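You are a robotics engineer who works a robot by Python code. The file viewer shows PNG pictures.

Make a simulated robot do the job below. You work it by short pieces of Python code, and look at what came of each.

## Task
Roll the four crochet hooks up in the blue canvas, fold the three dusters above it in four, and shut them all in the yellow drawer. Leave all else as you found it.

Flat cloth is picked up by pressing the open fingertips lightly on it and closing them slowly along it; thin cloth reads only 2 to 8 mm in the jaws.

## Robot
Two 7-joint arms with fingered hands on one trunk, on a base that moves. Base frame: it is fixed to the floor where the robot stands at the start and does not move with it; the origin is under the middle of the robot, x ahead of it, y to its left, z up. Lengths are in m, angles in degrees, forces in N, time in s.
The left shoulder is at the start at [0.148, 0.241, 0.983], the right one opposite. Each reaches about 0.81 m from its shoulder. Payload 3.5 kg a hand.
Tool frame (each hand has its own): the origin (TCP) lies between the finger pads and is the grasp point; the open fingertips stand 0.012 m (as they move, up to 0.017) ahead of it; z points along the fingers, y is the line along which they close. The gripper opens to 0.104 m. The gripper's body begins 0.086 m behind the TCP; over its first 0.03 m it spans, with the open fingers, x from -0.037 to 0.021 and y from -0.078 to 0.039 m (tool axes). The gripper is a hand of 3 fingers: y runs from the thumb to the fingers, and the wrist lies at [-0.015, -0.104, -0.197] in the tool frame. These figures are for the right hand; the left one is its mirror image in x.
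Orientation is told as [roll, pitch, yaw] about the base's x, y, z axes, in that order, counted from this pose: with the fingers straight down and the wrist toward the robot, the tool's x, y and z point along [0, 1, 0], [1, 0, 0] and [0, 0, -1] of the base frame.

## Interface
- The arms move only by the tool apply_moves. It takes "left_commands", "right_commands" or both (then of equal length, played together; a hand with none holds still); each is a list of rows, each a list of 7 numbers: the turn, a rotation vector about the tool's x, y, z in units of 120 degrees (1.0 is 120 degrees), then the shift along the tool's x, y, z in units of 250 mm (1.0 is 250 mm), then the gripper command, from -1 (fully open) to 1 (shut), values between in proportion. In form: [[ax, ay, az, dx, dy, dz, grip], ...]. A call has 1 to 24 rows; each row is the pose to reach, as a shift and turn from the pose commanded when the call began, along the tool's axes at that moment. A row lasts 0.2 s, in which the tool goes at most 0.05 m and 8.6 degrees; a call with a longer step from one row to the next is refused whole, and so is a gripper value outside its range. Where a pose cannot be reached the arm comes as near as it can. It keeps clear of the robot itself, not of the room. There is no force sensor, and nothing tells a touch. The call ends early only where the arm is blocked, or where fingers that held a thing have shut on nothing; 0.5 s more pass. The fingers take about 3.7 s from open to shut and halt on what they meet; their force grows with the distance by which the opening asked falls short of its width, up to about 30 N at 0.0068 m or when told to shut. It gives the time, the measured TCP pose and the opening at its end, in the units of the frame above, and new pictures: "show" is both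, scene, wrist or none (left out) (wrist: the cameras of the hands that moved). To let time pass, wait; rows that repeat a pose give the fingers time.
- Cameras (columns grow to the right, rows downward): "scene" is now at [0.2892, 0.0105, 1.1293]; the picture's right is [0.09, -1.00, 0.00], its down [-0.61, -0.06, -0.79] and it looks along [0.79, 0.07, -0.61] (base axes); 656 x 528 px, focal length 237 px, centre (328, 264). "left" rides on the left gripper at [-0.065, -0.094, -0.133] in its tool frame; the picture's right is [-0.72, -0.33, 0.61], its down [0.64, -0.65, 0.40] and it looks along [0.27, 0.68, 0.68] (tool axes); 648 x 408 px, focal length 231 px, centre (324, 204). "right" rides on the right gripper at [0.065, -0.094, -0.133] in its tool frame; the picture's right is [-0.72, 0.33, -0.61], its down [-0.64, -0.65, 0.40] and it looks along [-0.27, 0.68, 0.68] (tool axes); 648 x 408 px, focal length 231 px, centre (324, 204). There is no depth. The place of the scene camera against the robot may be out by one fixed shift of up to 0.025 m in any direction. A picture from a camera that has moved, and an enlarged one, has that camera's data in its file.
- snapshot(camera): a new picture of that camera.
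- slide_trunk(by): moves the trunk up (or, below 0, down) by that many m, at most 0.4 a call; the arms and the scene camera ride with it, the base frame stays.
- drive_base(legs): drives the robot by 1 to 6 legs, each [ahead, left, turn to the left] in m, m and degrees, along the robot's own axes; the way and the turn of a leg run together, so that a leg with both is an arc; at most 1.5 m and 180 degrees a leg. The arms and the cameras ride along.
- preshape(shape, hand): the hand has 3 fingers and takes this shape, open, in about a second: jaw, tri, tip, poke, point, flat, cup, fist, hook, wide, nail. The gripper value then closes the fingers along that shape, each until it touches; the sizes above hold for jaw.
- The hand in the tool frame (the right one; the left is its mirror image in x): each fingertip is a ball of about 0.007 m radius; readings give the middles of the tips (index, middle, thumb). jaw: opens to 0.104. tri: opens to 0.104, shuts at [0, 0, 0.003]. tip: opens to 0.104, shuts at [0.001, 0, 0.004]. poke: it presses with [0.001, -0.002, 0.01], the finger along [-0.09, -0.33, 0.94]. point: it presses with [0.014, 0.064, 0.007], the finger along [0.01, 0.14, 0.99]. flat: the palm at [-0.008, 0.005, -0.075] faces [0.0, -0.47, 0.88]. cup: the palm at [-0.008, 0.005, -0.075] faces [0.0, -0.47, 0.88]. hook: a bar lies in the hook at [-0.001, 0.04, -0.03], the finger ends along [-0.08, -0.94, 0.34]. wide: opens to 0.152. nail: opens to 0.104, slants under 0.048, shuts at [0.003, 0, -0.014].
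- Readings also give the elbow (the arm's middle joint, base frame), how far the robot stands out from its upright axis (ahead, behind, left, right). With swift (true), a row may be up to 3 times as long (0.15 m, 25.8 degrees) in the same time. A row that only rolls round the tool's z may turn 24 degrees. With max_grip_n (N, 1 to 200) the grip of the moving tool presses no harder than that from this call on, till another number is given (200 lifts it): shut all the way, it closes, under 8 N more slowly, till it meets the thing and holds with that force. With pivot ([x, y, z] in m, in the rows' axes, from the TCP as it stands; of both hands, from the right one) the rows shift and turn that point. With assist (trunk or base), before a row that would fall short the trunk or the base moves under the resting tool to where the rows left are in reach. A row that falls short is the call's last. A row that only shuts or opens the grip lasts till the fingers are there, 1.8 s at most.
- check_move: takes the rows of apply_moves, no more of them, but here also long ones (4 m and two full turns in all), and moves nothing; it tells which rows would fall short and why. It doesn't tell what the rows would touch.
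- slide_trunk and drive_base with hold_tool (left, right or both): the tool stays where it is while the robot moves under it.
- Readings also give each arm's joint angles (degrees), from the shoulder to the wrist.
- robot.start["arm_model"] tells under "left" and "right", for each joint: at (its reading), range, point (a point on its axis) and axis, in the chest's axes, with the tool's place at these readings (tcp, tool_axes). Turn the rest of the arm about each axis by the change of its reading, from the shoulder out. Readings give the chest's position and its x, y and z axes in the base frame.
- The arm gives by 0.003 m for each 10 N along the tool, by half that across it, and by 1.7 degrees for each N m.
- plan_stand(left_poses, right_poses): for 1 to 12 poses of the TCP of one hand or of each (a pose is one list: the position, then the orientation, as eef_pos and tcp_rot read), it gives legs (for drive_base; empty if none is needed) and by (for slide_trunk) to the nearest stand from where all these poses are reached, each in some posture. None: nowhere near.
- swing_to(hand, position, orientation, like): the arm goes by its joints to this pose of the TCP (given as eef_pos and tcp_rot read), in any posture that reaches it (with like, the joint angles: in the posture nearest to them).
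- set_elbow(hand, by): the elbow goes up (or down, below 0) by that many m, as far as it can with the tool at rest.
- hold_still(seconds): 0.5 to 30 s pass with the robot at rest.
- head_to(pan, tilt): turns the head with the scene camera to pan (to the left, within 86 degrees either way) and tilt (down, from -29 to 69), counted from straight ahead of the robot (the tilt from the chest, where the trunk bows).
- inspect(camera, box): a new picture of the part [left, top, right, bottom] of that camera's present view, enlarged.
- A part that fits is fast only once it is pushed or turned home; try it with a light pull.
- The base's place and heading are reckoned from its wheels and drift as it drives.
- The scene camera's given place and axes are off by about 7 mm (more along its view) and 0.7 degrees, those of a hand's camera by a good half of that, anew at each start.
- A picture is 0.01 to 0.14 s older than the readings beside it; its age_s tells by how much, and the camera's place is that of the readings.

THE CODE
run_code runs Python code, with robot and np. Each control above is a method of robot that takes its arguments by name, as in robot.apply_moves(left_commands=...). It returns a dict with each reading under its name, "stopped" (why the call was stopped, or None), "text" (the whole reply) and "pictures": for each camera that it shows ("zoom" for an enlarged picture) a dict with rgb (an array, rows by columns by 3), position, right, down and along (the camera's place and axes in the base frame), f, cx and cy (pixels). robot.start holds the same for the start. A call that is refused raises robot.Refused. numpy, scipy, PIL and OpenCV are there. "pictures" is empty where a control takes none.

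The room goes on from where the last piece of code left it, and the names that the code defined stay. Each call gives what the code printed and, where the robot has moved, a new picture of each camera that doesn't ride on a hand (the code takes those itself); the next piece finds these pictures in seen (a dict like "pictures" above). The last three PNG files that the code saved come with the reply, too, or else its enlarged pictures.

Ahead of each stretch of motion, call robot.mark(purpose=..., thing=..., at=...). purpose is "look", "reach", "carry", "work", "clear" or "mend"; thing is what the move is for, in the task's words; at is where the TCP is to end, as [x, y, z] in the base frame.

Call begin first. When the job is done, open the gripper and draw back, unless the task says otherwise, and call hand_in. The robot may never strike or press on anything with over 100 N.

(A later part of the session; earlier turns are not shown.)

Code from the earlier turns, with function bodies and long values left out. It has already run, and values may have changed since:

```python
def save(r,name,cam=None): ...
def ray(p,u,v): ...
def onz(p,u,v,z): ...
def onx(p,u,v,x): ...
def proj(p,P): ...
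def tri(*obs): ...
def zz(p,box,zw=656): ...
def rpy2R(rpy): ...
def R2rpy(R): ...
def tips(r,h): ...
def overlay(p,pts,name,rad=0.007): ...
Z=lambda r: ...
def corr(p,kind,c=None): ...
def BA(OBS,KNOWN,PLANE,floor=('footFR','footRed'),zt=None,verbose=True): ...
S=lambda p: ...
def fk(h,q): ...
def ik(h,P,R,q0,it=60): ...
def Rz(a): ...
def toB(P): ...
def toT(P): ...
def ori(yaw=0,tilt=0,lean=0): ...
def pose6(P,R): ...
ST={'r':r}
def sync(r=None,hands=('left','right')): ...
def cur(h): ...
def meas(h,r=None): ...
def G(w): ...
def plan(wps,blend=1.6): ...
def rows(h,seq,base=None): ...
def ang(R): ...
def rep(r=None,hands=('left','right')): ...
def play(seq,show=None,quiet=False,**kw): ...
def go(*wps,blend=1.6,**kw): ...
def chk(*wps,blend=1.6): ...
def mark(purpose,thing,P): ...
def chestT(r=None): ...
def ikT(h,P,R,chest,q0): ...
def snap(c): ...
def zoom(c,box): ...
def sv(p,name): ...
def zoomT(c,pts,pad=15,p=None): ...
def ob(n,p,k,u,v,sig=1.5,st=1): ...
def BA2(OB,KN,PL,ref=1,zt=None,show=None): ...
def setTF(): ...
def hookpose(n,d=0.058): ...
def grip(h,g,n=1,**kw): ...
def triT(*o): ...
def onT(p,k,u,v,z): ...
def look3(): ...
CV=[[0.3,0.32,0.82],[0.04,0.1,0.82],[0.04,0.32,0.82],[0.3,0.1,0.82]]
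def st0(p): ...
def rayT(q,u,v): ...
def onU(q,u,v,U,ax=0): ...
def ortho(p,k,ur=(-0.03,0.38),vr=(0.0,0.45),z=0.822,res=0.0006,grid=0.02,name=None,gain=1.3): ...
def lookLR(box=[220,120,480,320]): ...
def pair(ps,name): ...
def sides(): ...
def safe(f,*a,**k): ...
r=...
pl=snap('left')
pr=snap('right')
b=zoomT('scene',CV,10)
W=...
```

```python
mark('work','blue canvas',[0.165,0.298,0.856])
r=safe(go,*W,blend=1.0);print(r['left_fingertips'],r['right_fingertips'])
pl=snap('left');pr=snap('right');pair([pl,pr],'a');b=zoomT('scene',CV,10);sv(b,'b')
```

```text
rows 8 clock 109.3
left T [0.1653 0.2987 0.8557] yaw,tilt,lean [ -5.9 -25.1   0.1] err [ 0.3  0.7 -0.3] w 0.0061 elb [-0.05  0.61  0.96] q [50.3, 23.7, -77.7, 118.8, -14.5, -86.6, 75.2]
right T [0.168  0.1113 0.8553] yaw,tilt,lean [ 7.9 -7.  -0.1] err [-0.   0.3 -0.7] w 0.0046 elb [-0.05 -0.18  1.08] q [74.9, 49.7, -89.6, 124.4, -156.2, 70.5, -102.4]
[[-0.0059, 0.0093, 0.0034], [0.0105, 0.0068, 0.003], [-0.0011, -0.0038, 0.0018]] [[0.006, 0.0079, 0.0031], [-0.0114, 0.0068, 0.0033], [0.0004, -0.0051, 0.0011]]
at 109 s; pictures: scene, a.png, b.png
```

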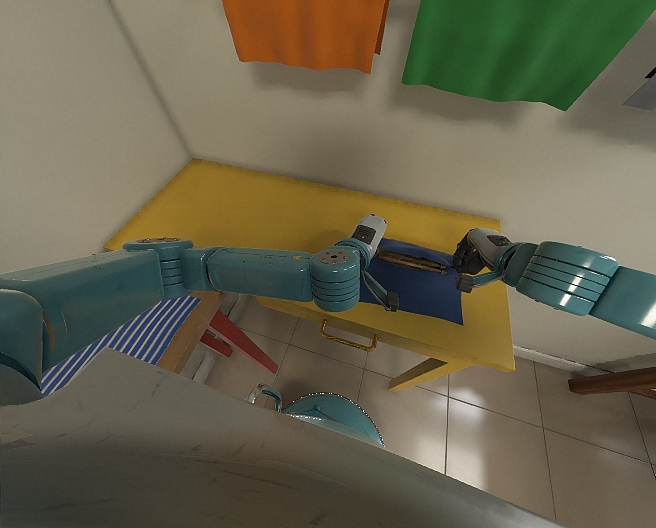

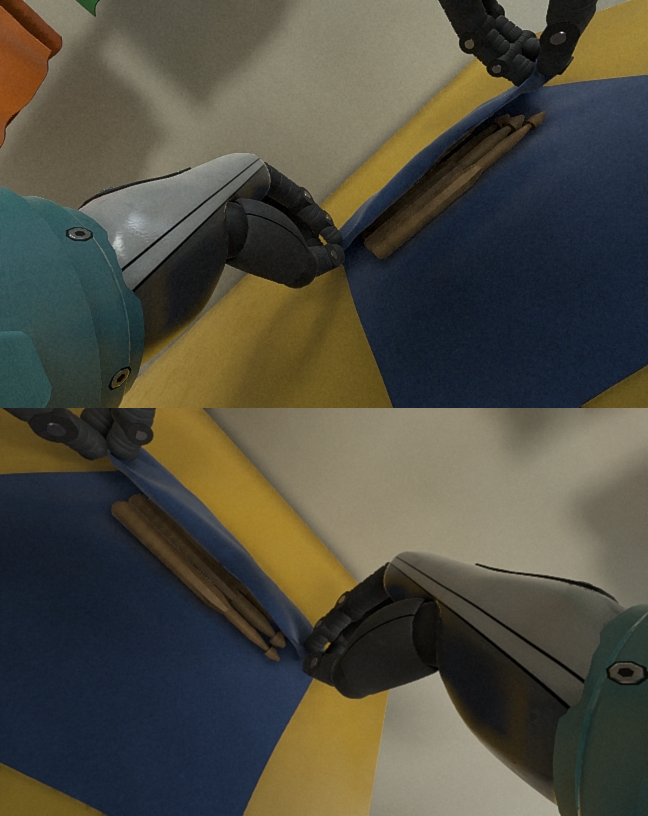

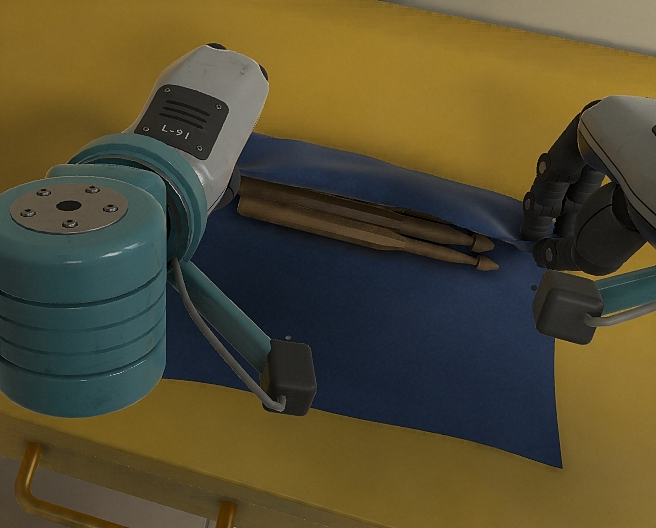

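```python
a=zoom('left',[320,50,590,280]);sv(a,'a');b=zoom('right',[80,30,340,280]);sv(b,'b');c_=zoom('scene',[365,215,475,300]);sv(c_,'c')
```

```text
at 109 s; pictures: a.png, b.png, c.png
```

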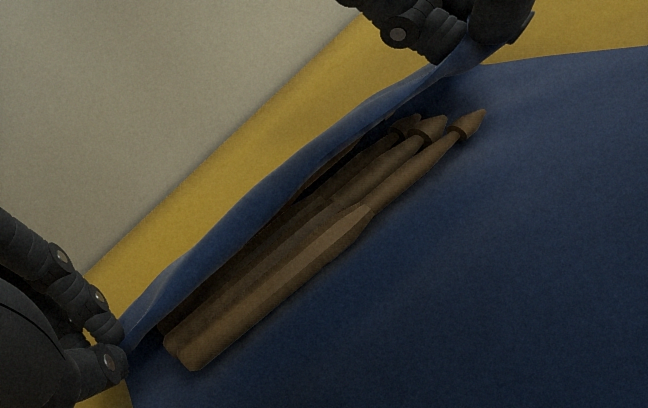

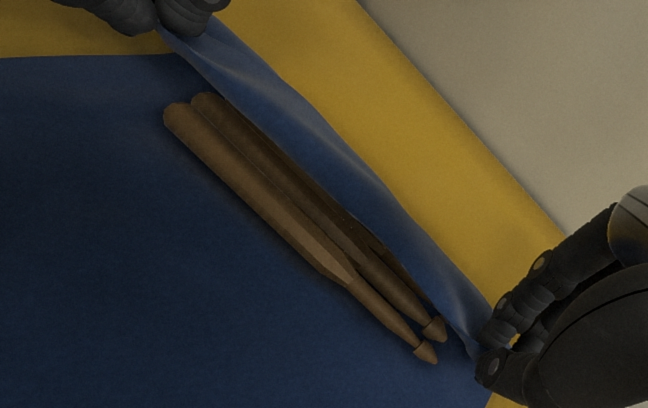

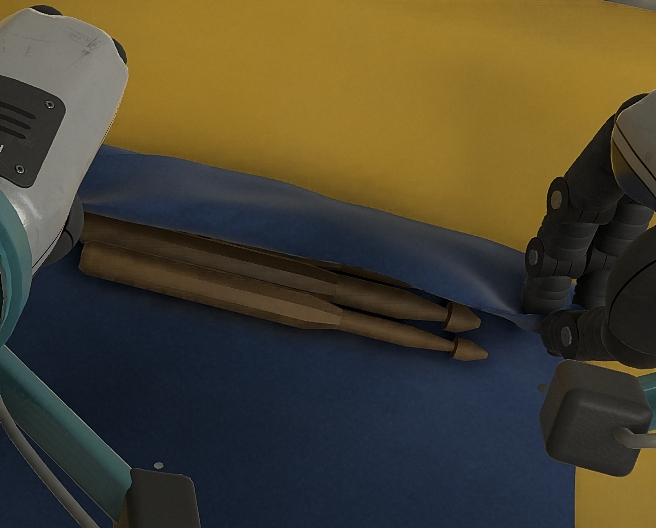

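```python
def dense(pl,n=30):
    pl=np.array(pl,float);return np.vstack([np.linspace(x,y,n) for x,y in zip(pl[:-1],pl[1:])])
def curve(pA,kA,ptsA,pB,kB,polyB):
    qa,qb=corr(pA,kA),corr(pB,kB);DB=dense(polyB)
    for u,v in ptsA:
        best=min((tri((qa,u,v),(qb,*x)) for x in DB),key=lambda t:t[1][0]);print((u,v),toT(best[0]),best[1])
curve(c_,'scene',[(130,222),(220,241),(300,256),(380,275),(450,298)],b,'right',[(160,30),(225,100),(290,165),(355,220),(400,265),(440,320),(475,362)])
print('back');curve(c_,'scene',[(180,159),(300,186),(450,232)],b,'right',[(215,22),(282,80),(345,145),(415,228),(490,305)])
for n,x,y,z in (('front',(486,110),(436,363),(488,355)),('2',(446,117),(445,341),(481,322))):print(n,triT((a,'left',*x),(b,'right',*y),(c_,'scene',*z)))
print(triT((a,'left',194,358),(b,'right',173,114),(c_,'scene',86,257)))
```

```text
(130, 222) [0.172  0.2624 0.8442] [0.0, 0.0]
(220, 241) [0.1763 0.2284 0.8401] [0.0001, 0.0001]
(300, 256) [0.1732 0.2004 0.8465] [0.0001, 0.0001]
(380, 275) [0.1744 0.1714 0.8452] [0.0, 0.0]
(450, 298) [0.1949 0.1363 0.815 ] [0.0001, 0.0001]
back
(180, 159) [0.2099 0.2488 0.8413] [0.0001, 0.0001]
(300, 186) [0.2256 0.1992 0.8235] [0.0001, 0.0001]
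(450, 232) [0.2094 0.145  0.8361] [0.0001, 0.0001]
front (array([0.1618, 0.1269, 0.8288]), [0.0012, 0.0009, 0.001])
2 (array([0.176 , 0.1297, 0.828 ]), [0.0011, 0.0009, 0.0012])
(array([0.1608, 0.2733, 0.8294]), [0.0027, 0.0013, 0.0017])
at 109 s; pictures: none, as the robot has not moved
```

```python
r=safe(go,dict(L=([0.152,0.297,0.845],ori(-6,-25),None),R=([0.155,0.112,0.845],ori(8,-7),None),v=0.008),blend=1.0)
mark('clear','blue canvas',[0.15,0.30,0.85])
r=safe(go,dict(L=([0.150,0.297,0.846],None,G(0.03)),R=([0.153,0.112,0.846],None,G(0.03))),blend=0.5)
pl=snap('left');pr=snap('right');pair([pl,pr],'a');b=zoomT('scene',CV,10);sv(b,'b')
```

```text
rows 4 clock 110.4
left T [0.1522 0.2969 0.8449] yaw,tilt,lean [ -6.  -25.1   0. ] err [ 0.2 -0.1 -0.1] w 0.0061 elb [-0.06  0.61  0.95] q [48.3, 23.6, -79.0, 119.4, -17.1, -87.1, 76.1]
right T [0.1546 0.1121 0.8444] yaw,tilt,lean [ 7.9 -7.  -0.1] err [-0.4  0.1 -0.6] w 0.0046 elb [-0.06 -0.18  1.07] q [72.9, 50.1, -90.5, 126.1, -159.3, 71.2, -100.6]
rows 6 clock 113.0
left T [0.15   0.2972 0.846 ] yaw,tilt,lean [ -6.  -25.1   0. ] err [ 0.   0.2 -0. ] w 0.0285 elb [-0.06  0.61  0.95] q [48.1, 23.7, -79.1, 119.9, -17.2, -87.5, 76.0]
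right T [0.1525 0.1125 0.8456] yaw,tilt,lean [ 7.9 -7.  -0.1] err [-0.5  0.5 -0.4] w 0.0312 elb [-0.06 -0.18  1.07] q [72.9, 50.2, -90.5, 126.6, -159.3, 71.6, -100.4]
at 113 s; pictures: scene, a.png, b.png
```

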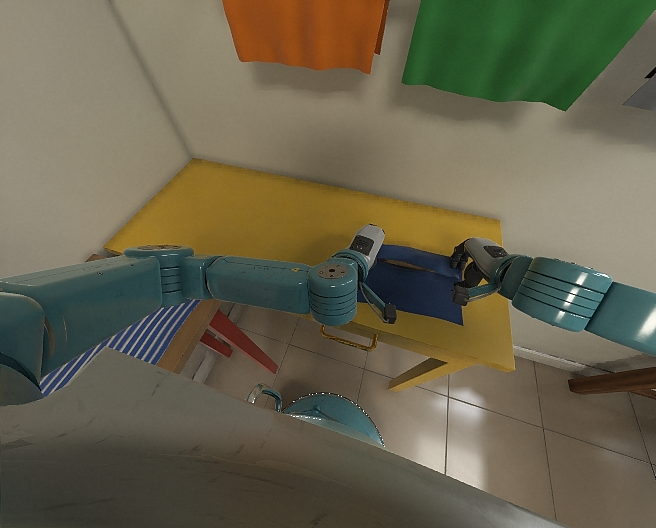

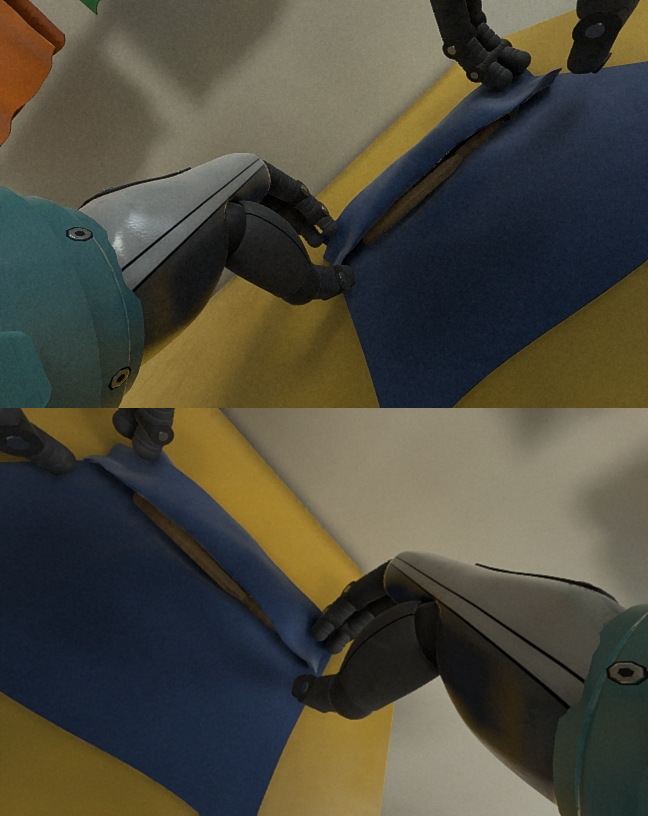

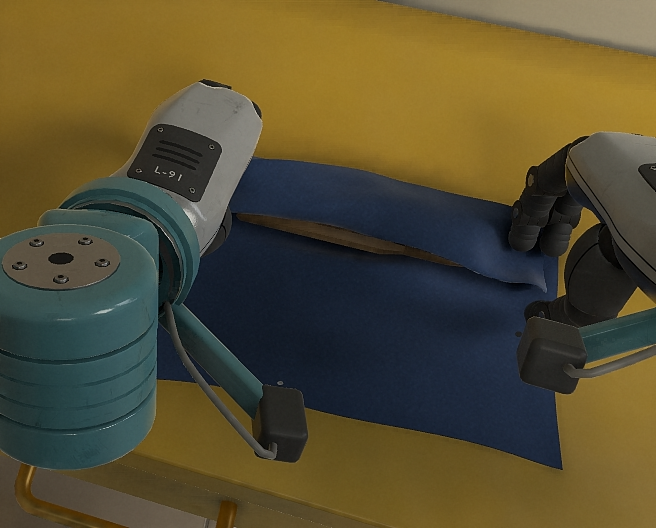

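```python
mark('clear','blue canvas',[0.16,0.33,0.90])
r=go(dict(L=([0.148,0.302,0.872],ori(-6,-15),G(0.038)),R=([0.152,0.105,0.872],None,G(0.038)),v=0.02),dict(L=([0.17,0.335,0.90],ori(0,8),G(0.07)),R=([0.17,0.03,0.89],ori(8,0),G(0.045))))
pl=snap('left');pr=snap('right');pair([pl,pr],'a');b=zoomT('scene',CV,10);sv(b,'b')
```

```text
rows 9 clock 115.3
left T [0.1702 0.3348 0.8997] yaw,tilt,lean [-0.3  7.6 -0.3] err [ 0.2 -0.2 -0.3] w 0.0692 elb [-0.01  0.59  1.  ] q [60.2, 19.1, -56.0, 110.3, 29.7, -105.0, 61.7]
right T [0.1698 0.0295 0.8897] yaw,tilt,lean [8.  0.1 0.1] err [-0.2 -0.5 -0.3] w 0.0445 elb [-0.09 -0.23  1.12] q [81.6, 63.1, -86.1, 123.0, -134.9, 63.5, -118.9]
at 115 s; pictures: scene, a.png, b.png
```

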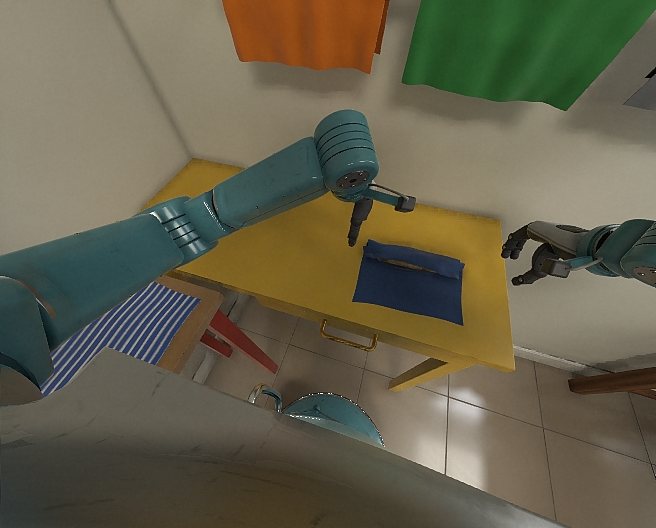

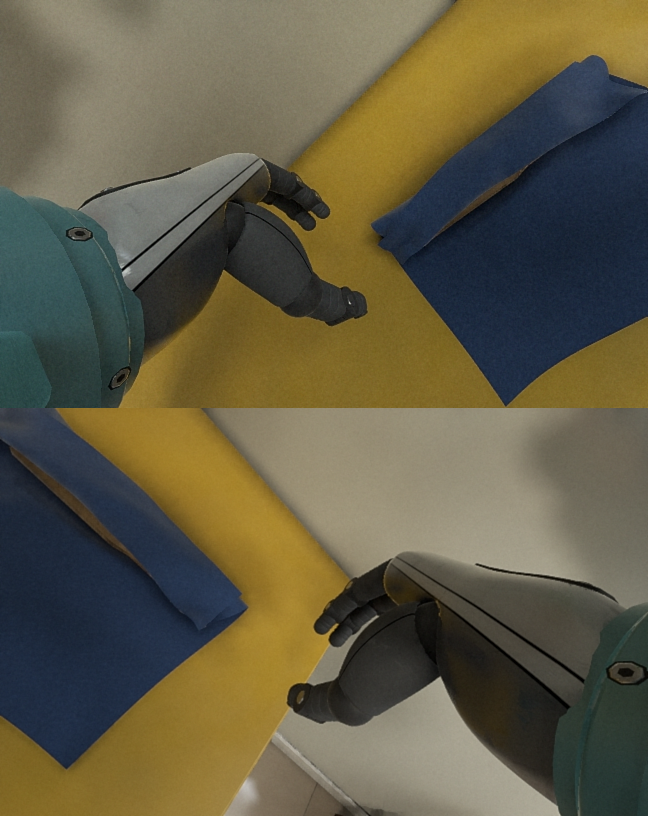

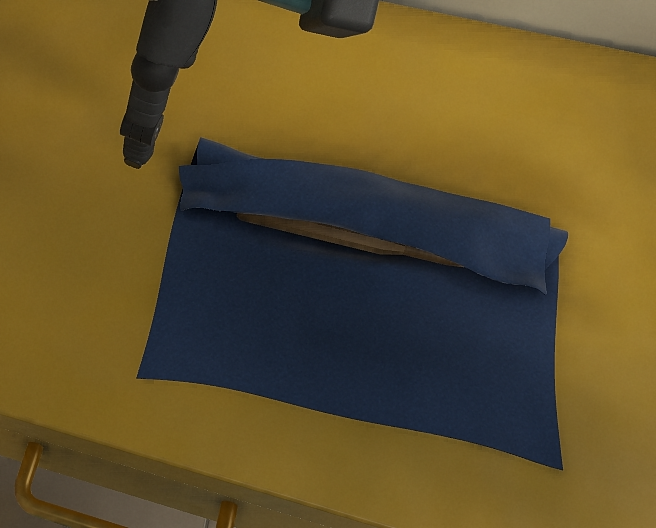

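```python
a=zoom('left',[350,40,648,280]);sv(a,'a');b=zoom('right',[0,0,290,250]);sv(b,'b');c_=zoom('scene',[355,220,475,300]);sv(c_,'c')
```

```text
at 115 s; pictures: a.png, b.png, c.png
```

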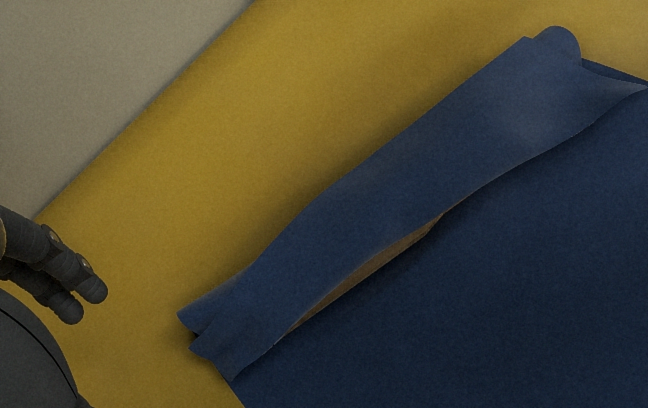

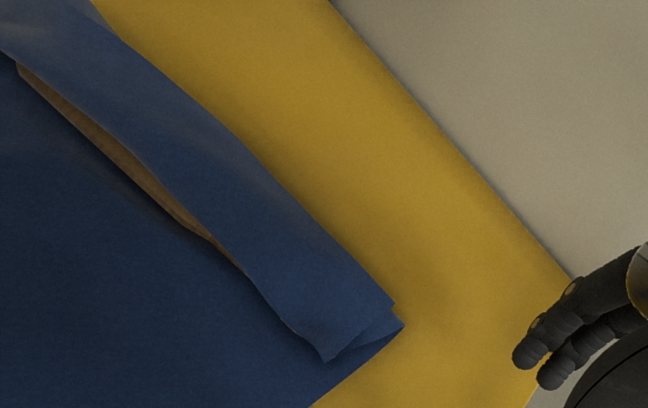

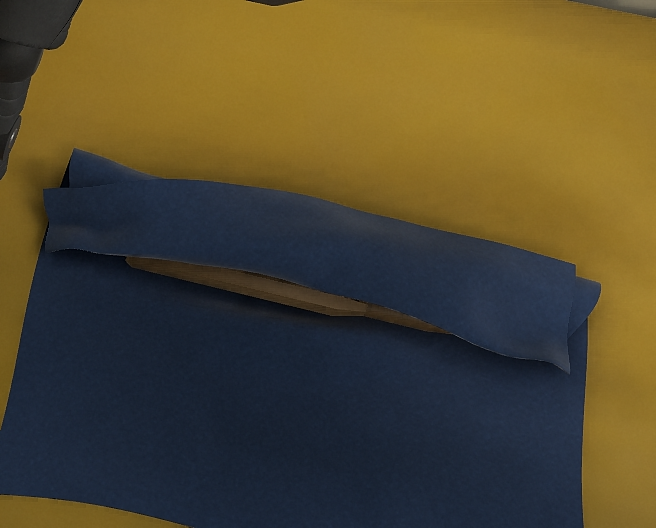

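```python
print('hem cornerL',triT((a,'left',189,348),(c_,'scene',44,189)))
print('hem cornerR',triT((a,'left',524,37),(b,'right',396,304),(c_,'scene',575,264)))
print('crease R',triT((a,'left',646,88),(b,'right',327,362),(c_,'scene',570,374)))
print('crease L',triT((a,'left',229,381),(c_,'scene',47,251)))
print('back L',triT((a,'left',177,315),(c_,'scene',74,148)))
print('back R',triT((a,'left',562,27),(b,'right',404,324),(c_,'scene',599,284)))
print('crease mid');curve(c_,'scene',[(150,258),(240,270),(310,288),(400,311),(460,338)],a,'left',[(240,370),(275,343),(330,290),(390,245),(440,213),(500,175),(560,145)])
print('back mid');curve(c_,'scene',[(190,179),(280,190),(350,208),(450,232)],a,'left',[(240,275),(290,220),(335,180),(400,133),(470,80)])
print('hook front');curve(c_,'scene',[(140,270),(240,294),(330,315)],b,'right',[(18,75),(100,148),(185,225),(210,240)])
print(onT(b,'right',18,66,0.83),onT(c_,'scene',128,262,0.83))
```

```text
hem cornerL (array([0.1778, 0.3163, 0.8309]), [0.0002, 0.0002])
hem cornerR (array([0.1962, 0.1042, 0.8405]), [0.0002, 0.0001, 0.0001])
crease R (array([0.1492, 0.1025, 0.8333]), [0.0002, 0.0008, 0.0007])
crease L (array([0.1507, 0.3086, 0.8258]), [0.0003, 0.0003])
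back L (array([0.1928, 0.3084, 0.8438]), [0.0001, 0.0001])
back R (array([0.1906, 0.0936, 0.8387]), [0.0012, 0.0013, 0.0005])
crease mid
(150, 258) [0.1514 0.2672 0.8374] [0.0, 0.0]
(240, 270) [0.1554 0.2318 0.8386] [0.0001, 0.0001]
(310, 288) [0.1563 0.2035 0.8368] [0.0001, 0.0001]
(400, 311) [0.1527 0.1694 0.8413] [0.0001, 0.0001]
(460, 338) [0.1513 0.1443 0.8351] [0.0, 0.0]
back mid
(190, 179) [0.1882 0.2591 0.8472] [0.0001, 0.0001]
(280, 190) [0.1954 0.2224 0.8448] [0.0001, 0.0001]
(350, 208) [0.1994 0.1926 0.839 ] [0.0001, 0.0001]
(450, 232) [0.1948 0.154  0.8441] [0.0, 0.0]
hook front
(140, 270) [0.1541 0.2693 0.8236] [0.0, 0.0]
(240, 294) [0.1566 0.2274 0.8206] [0.0, 0.0]
(330, 315) [0.161  0.1897 0.8157] [0.0002, 0.0002]
[0.154  0.2736 0.83  ] [0.1521 0.2751 0.83  ]
at 115 s; pictures: none, as the robot has not moved
```

```python
def ftip(h,w):return np.array([0.0025 if h=='left' else -0.0025,w/2+0.007,0.004])
def F(h,P,R,w,g=True):return (np.array(P)-R@ftip(h,w),R,G(w) if g else None)
RL,RR=ori(-28,10),ori(28,10)
mark('reach','blue canvas',F('left',[0.185,0.248,0.853],RL,0.069)[0])
W=[dict(L=F('left',[0.187,0.25,0.875],RL,0.069),R=F('right',[0.189,0.155,0.875],RR,0.06)),dict(L=F('left',[0.184,0.248,0.853],RL,0.069),R=F('right',[0.188,0.162,0.851],RR,0.06),v=0.008)]
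chk(*W)
r=go(*W)
def tipsT(h,r=None):
    r=r or ST['r'];return np.array([toT(x) for x in tips(r,h)])
print(tipsT('left'),tipsT('right'))
pair([snap('left'),snap('right')],'a');sv(zoom('scene',[345,215,480,325]),'b')
```

```text
9 rows: every row is in reach
left fingertips at the last pose, as now bent (base frame): [[0.8, 0.006, 0.853], [0.809, 0.022, 0.853], [0.734, 0.057, 0.868]]
right fingertips at the last pose, as now bent (base frame): [[0.79, -0.067, 0.852], [0.796, -0.083, 0.852], [0.739, -0.096, 0.863]]
rows 9 clock 117.4
left T [0.1472 0.2649 0.8636] yaw,tilt,lean [-28.    9.8   0. ] err [-0.2  0.2 -0.5] w 0.0695 elb [-0.01  0.56  0.99] q [60.1, 13.8, -62.1, 103.6, 35.4, -91.7, 41.6]
right T [0.1552 0.1479 0.8605] yaw,tilt,lean [28.1 10.1 -0.2] err [-0.1  0.5 -0.9] w 0.0593 elb [-0.01 -0.15  1.1 ] q [84.4, 42.0, -90.3, 112.9, -124.0, 66.1, -131.7]
[[0.1806 0.2408 0.8524]
 [0.1895 0.2569 0.852 ]
 [0.1098 0.2856 0.8681]] [[0.1829 0.1696 0.85  ]
 [0.1922 0.155  0.8497]
 [0.123  0.1303 0.8638]]
at 117 s; pictures: scene, a.png, b.png
```

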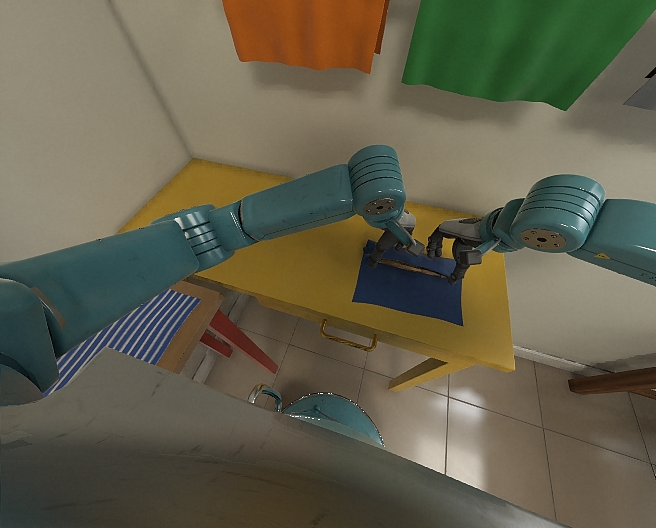

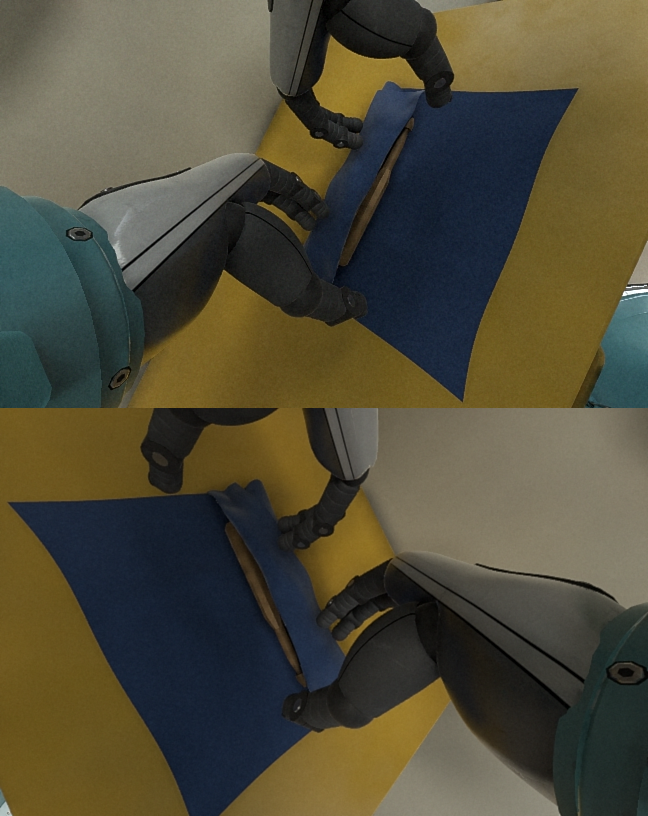

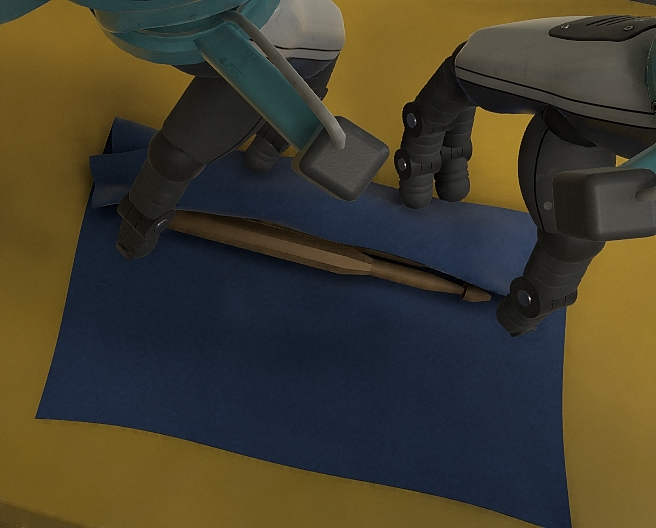

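```python
def bright(p,g=1.6):
    q=dict(p);q['rgb']=np.clip(p['rgb'].astype(float)*g,0,255).astype('u1');return q
a=zoom('left',[280,70,480,290]);sv(bright(a),'a');b=zoom('right',[190,60,380,300]);sv(bright(b),'b')
```

```text
at 117 s; pictures: a.png, b.png
```

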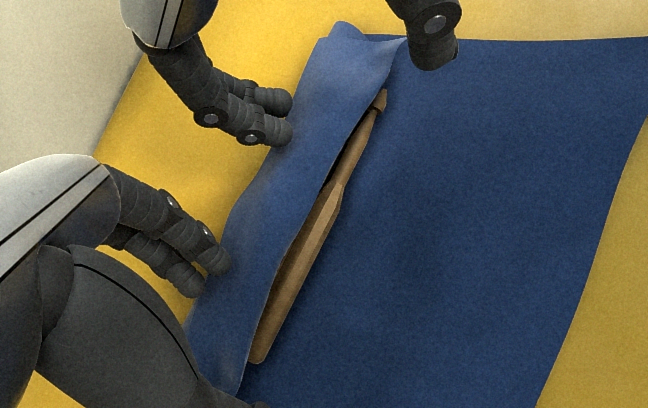

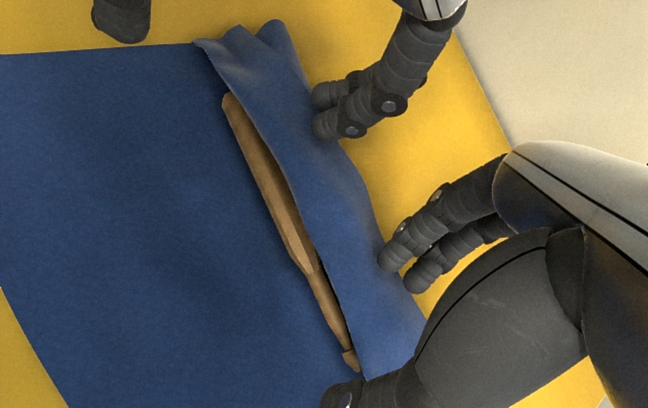

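```python
mark('work','blue canvas',F('left',[0.178,0.248,0.846],RL,0.069)[0])
r=go(dict(L=F('left',[0.180,0.248,0.8465],RL,0.069),R=F('right',[0.183,0.162,0.844],RR,0.06),v=0.005),blend=0.8)
print(tipsT('left'),tipsT('right'))
def lk():
    a=zoom('left',[280,70,480,290]);b=zoom('right',[190,60,380,300]);pair([bright(a),bright(b)],'a');c=zoom('scene',[345,225,480,335]);sv(bright(c,1.3),'b');return a,b,c
a,b,c_=lk()
```

```text
rows 3 clock 118.3
left T [0.1436 0.2646 0.8574] yaw,tilt,lean [-27.9   9.8   0. ] err [ 0.2 -0.1 -0.2] w 0.0695 elb [-0.01  0.56  0.98] q [59.2, 14.0, -62.6, 104.0, 34.7, -91.2, 41.9]
right T [0.1499 0.1478 0.8542] yaw,tilt,lean [28.1 10.1 -0.2] err [-0.4  0.3 -0.2] w 0.0593 elb [-0.02 -0.15  1.1 ] q [83.6, 42.2, -90.8, 113.7, -125.4, 65.9, -130.8]
[[0.177  0.2405 0.8462]
 [0.1859 0.2566 0.8458]
 [0.1061 0.2852 0.8619]] [[0.1782 0.1696 0.843 ]
 [0.1869 0.1548 0.8434]
 [0.1177 0.1301 0.8575]]
at 118 s; pictures: scene, a.png, b.png
```

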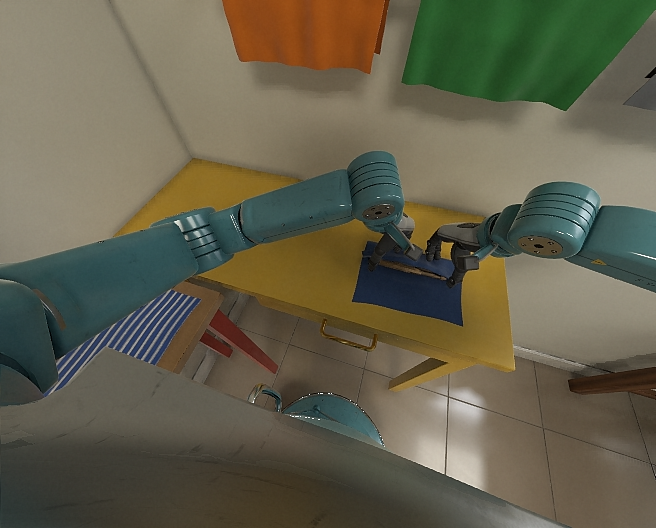

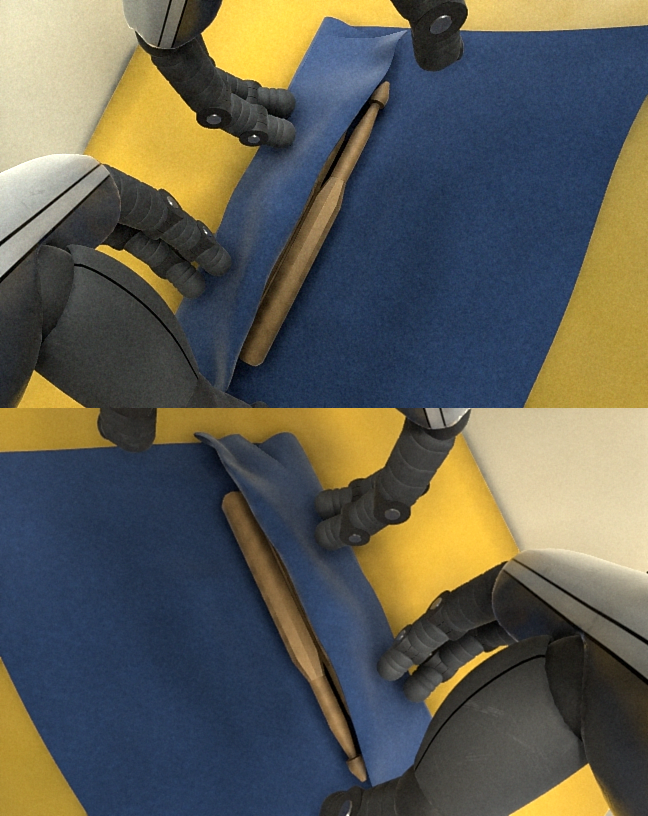

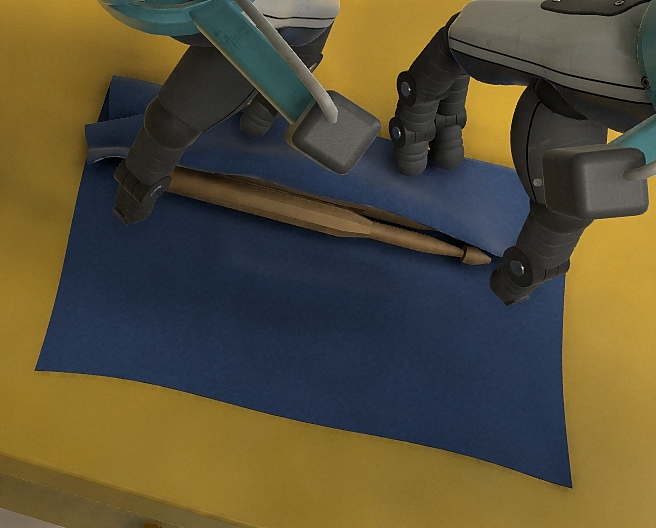

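```python
r=go(dict(L=F('left',[0.180,0.248,0.8425],RL,0.069),R=F('right',[0.183,0.162,0.8395],RR,0.06),v=0.004),blend=0.5)
print(tipsT('left'),tipsT('right'))
a,b,c_=lk()
```

```text
rows 2 clock 119.2
left T [0.1437 0.2646 0.854 ] yaw,tilt,lean [-27.9   9.7   0. ] err [ 0.3 -0.1  0.4] w 0.0695 elb [-0.01  0.56  0.98] q [58.9, 14.1, -62.8, 103.8, 34.3, -90.7, 41.9]
right T [0.1503 0.1475 0.85  ] yaw,tilt,lean [28.1 10.  -0.2] err [0.  0.1 0.1] w 0.0589 elb [-0.02 -0.15  1.1 ] q [83.1, 42.2, -91.0, 113.4, -126.0, 65.3, -130.8]
[[0.1771 0.2405 0.8429]
 [0.1843 0.2556 0.8429]
 [0.1062 0.2852 0.8585]] [[0.1776 0.1687 0.8394]
 [0.1864 0.1537 0.8398]
 [0.1181 0.1299 0.8532]]
at 119 s; pictures: scene, a.png, b.png
```

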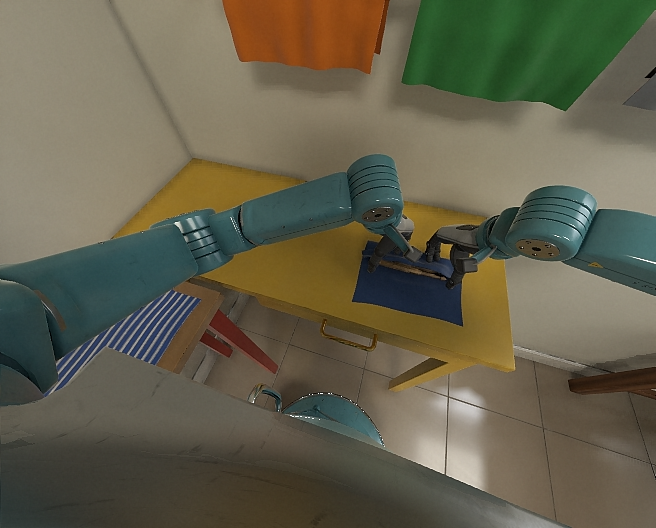

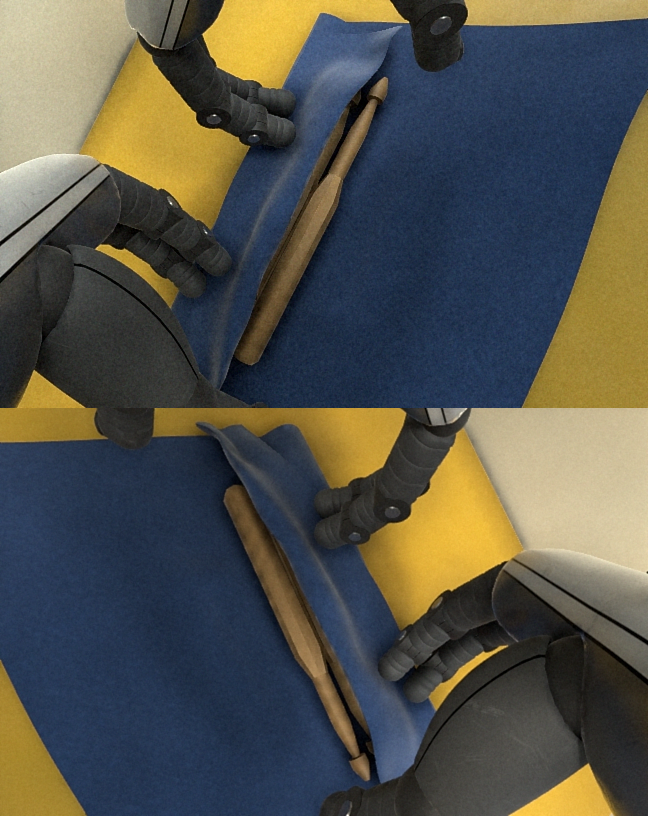

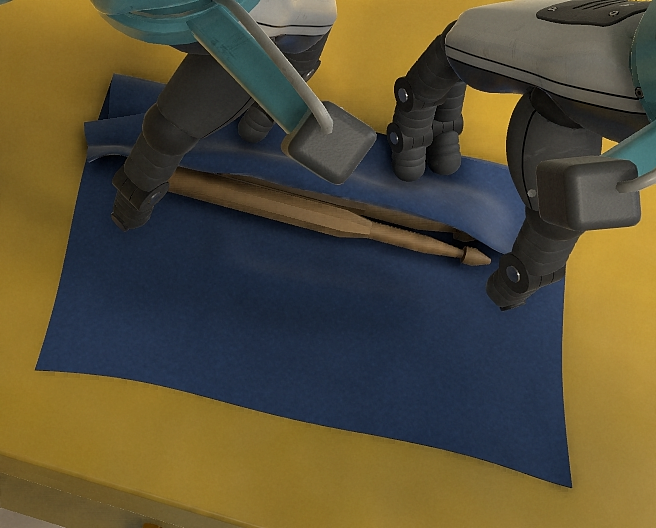

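```python
r=go(dict(L=F('left',[0.154,0.248,0.8422],RL,0.069),R=F('right',[0.157,0.162,0.8392],RR,0.06),v=0.006),blend=1.0)
print(tipsT('left'),tipsT('right'))
a,b,c_=lk()
```

```text
rows 6 clock 120.9
left T [0.1178 0.2651 0.8531] yaw,tilt,lean [-27.9   9.7   0. ] err [ 0.4  0.4 -0.2] w 0.0695 elb [-0.01  0.57  0.98] q [57.6, 15.3, -64.5, 109.4, 33.3, -93.0, 45.6]
right T [0.1243 0.1477 0.8502] yaw,tilt,lean [28.1  9.9 -0.1] err [0.  0.3 0.6] w 0.0604 elb [-0.02 -0.16  1.1 ] q [82.1, 44.2, -91.4, 119.5, -128.7, 67.3, -126.8]
[[0.1501 0.2412 0.8416]
 [0.1585 0.2561 0.8414]
 [0.0803 0.2857 0.8576]] [[0.1532 0.1699 0.84  ]
 [0.1612 0.1546 0.8395]
 [0.0921 0.13   0.8534]]
at 121 s; pictures: scene, a.png, b.png
```

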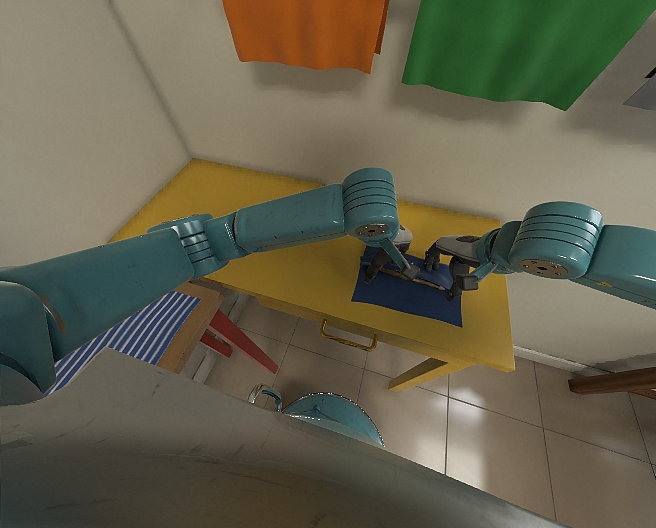

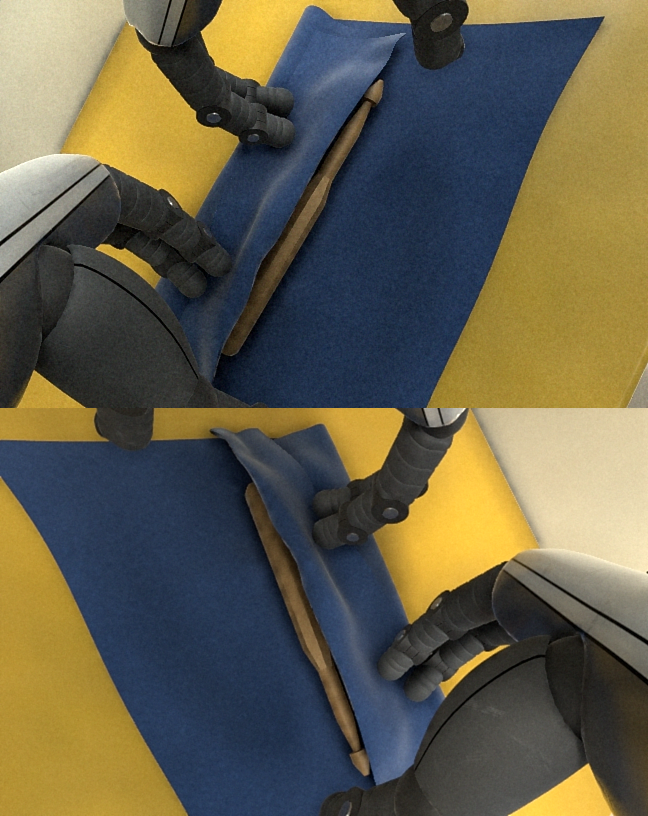

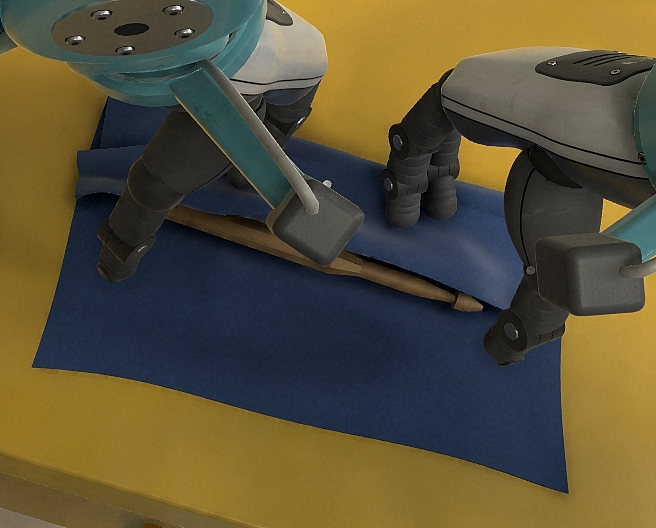

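```python
RL,RR=ori(-22,0),ori(22,0)
mark('reach','blue canvas',[0.175,0.25,0.865])
r=go(dict(L=F('left',[0.156,0.248,0.858],ori(-26,7),0.06),R=F('right',[0.159,0.160,0.856],ori(26,7),0.052),v=0.01),dict(L=F('left',[0.184,0.250,0.866],RL,0.014),R=F('right',[0.184,0.153,0.866],RR,0.014)))
def avg(c,box,n=6):
    ps=[zoom(c,box) for _ in range(n)];q=dict(ps[0]);q['rgb']=np.mean([p['rgb'] for p in ps],0).astype('u1');return q
def enh(p,lo=1,hi=99):
    g=p['rgb'].astype(float);m=(g[...,2]>g[...,0]*1.15);x=g[...,2];a_,b_=np.percentile(x[m],[lo,hi]);o=np.clip((x-a_)/(b_-a_),0,1)*255
    out=np.where(m[...,None],np.stack([o*0.8,o*0.9,o],-1),np.clip(g*1.3,0,255));q=dict(p);q['rgb']=out.astype('u1');return q
a=avg('left',[270,80,500,330]);b=avg('right',[160,70,390,320]);pair([enh(a),enh(b)],'a');c_=avg('scene',[345,225,480,335]);sv(enh(c_),'b')
```

```text
rows 12 clock 124.0
left T [0.1701 0.2527 0.8694] yaw,tilt,lean [-22.3   0.1  -0.2] err [ 0.  -0.2 -0.6] w 0.0141 elb [-0.01  0.56  0.98] q [58.6, 13.8, -63.5, 105.5, 24.8, -87.2, 48.3]
right T [0.1698 0.1503 0.8695] yaw,tilt,lean [21.9  0.2 -0.1] err [-0.2  0.2 -0.5] w 0.0175 elb [-0.02 -0.16  1.09] q [81.1, 44.4, -88.7, 118.1, -138.1, 65.0, -120.0]
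at 124 s; pictures: scene, a.png, b.png
```

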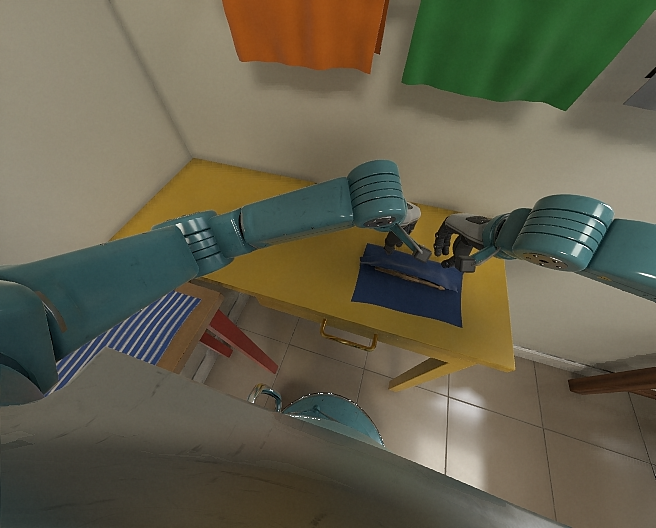

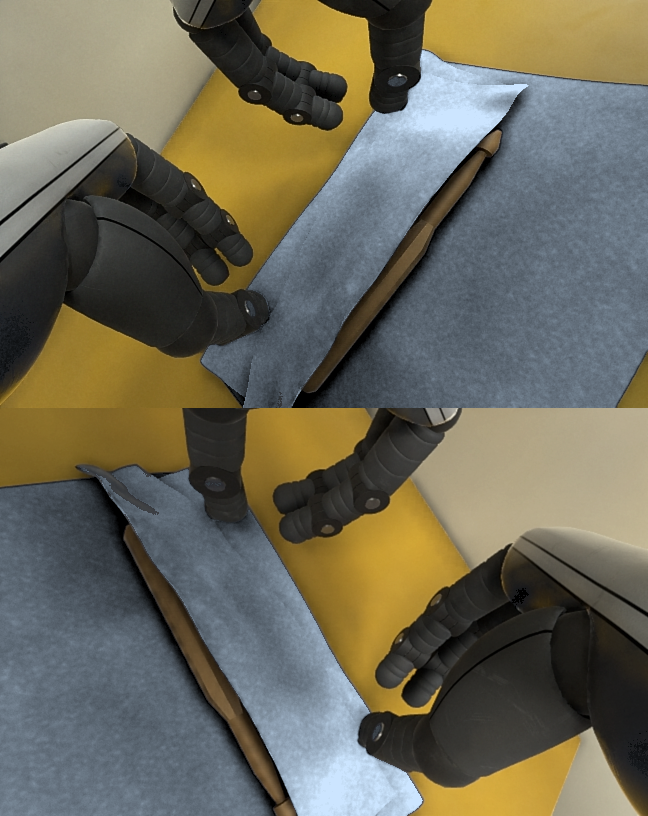

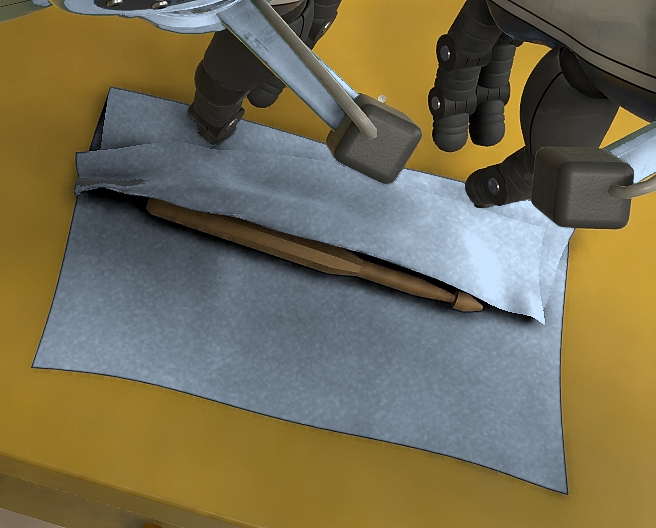

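```python
c_=avg('scene',[355,232,470,305],14)
ortho(enh(c_),'scene',ur=(0.09,0.22),vr=(0.08,0.33),z=0.838,res=0.0003,grid=0.01,name='a',gain=0.9)
a=avg('left',[270,80,500,330],10);ortho(enh(a),'left',ur=(0.09,0.22),vr=(0.08,0.33),z=0.838,res=0.0003,grid=0.01,name='b',gain=0.9)
b=avg('right',[160,70,390,320],10);ortho(enh(b),'right',ur=(0.09,0.22),vr=(0.08,0.33),z=0.838,res=0.0003,grid=0.01,name='c',gain=0.9)
```

```text
at 124 s; pictures: a.png, b.png, c.png
```

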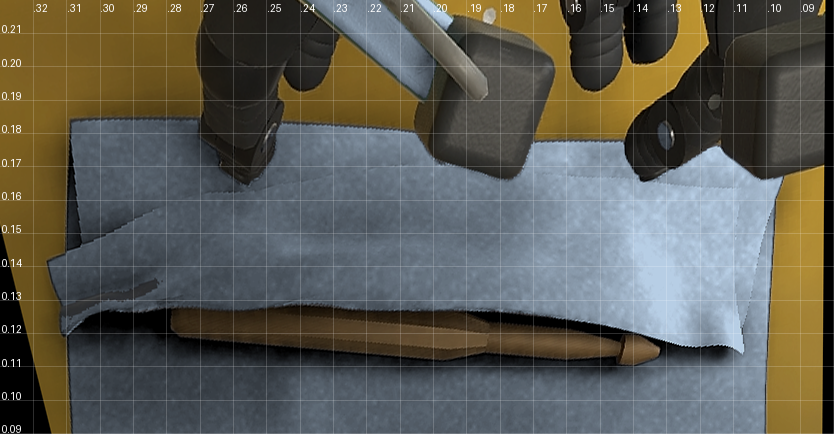

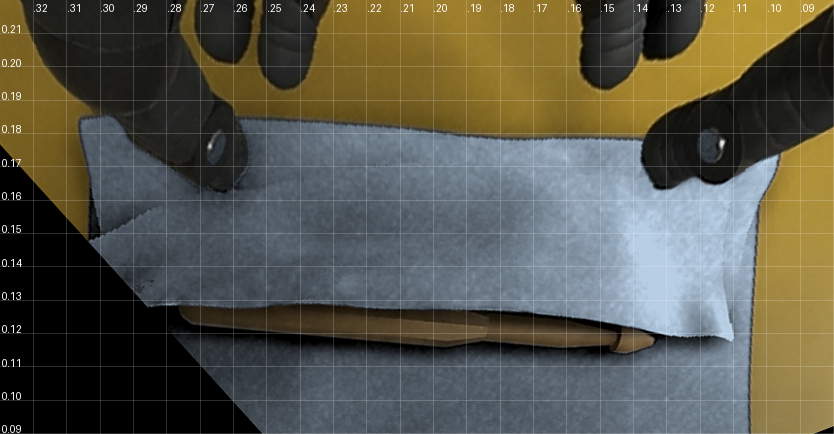

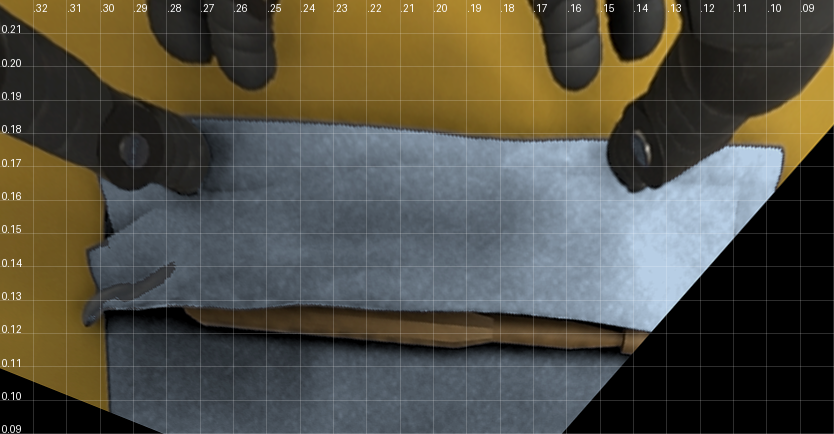

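```python
RL=ori(-4,0)
mark('work','blue canvas',F('left',[0.176,0.249,0.841],RL,0.005)[0])
r=go(dict(L=F('left',[0.177,0.249,0.856],RL,0.005),R=([0.15,0.095,0.885],ori(28,4),G(0.03))),dict(L=F('left',[0.1765,0.249,0.8405],RL,0.005),v=0.006),blend=1.0)
print(tipsT('left'))
def lk2():
    a=avg('left',[270,140,450,330],4);b=avg('right',[90,40,290,200],4);pair([enh(a),enh(b)],'a');c=avg('scene',[345,225,480,335],6);sv(enh(c),'b');return a,b,c
a,b,c_=lk2()
```

```text
rows 7 clock 125.9
left T [0.1675 0.2469 0.8458] yaw,tilt,lean [-4.1 -0.3 -0.1] err [ 0.6 -0.2  1.3] w 0.0061 elb [-0.02  0.53  0.97] q [55.5, 7.9, -66.2, 101.5, 12.6, -95.5, 64.7]
right T [0.1501 0.0951 0.8848] yaw,tilt,lean [27.8  4.2  0. ] err [ 0.1  0.1 -0.2] w 0.0289 elb [-0.06 -0.2   1.12] q [84.5, 55.4, -88.6, 121.3, -125.3, 60.4, -134.8]
[[0.1771 0.2398 0.842 ]
 [0.177  0.2576 0.8416]
 [0.1579 0.2478 0.843 ]]
at 126 s; pictures: scene, a.png, b.png
```

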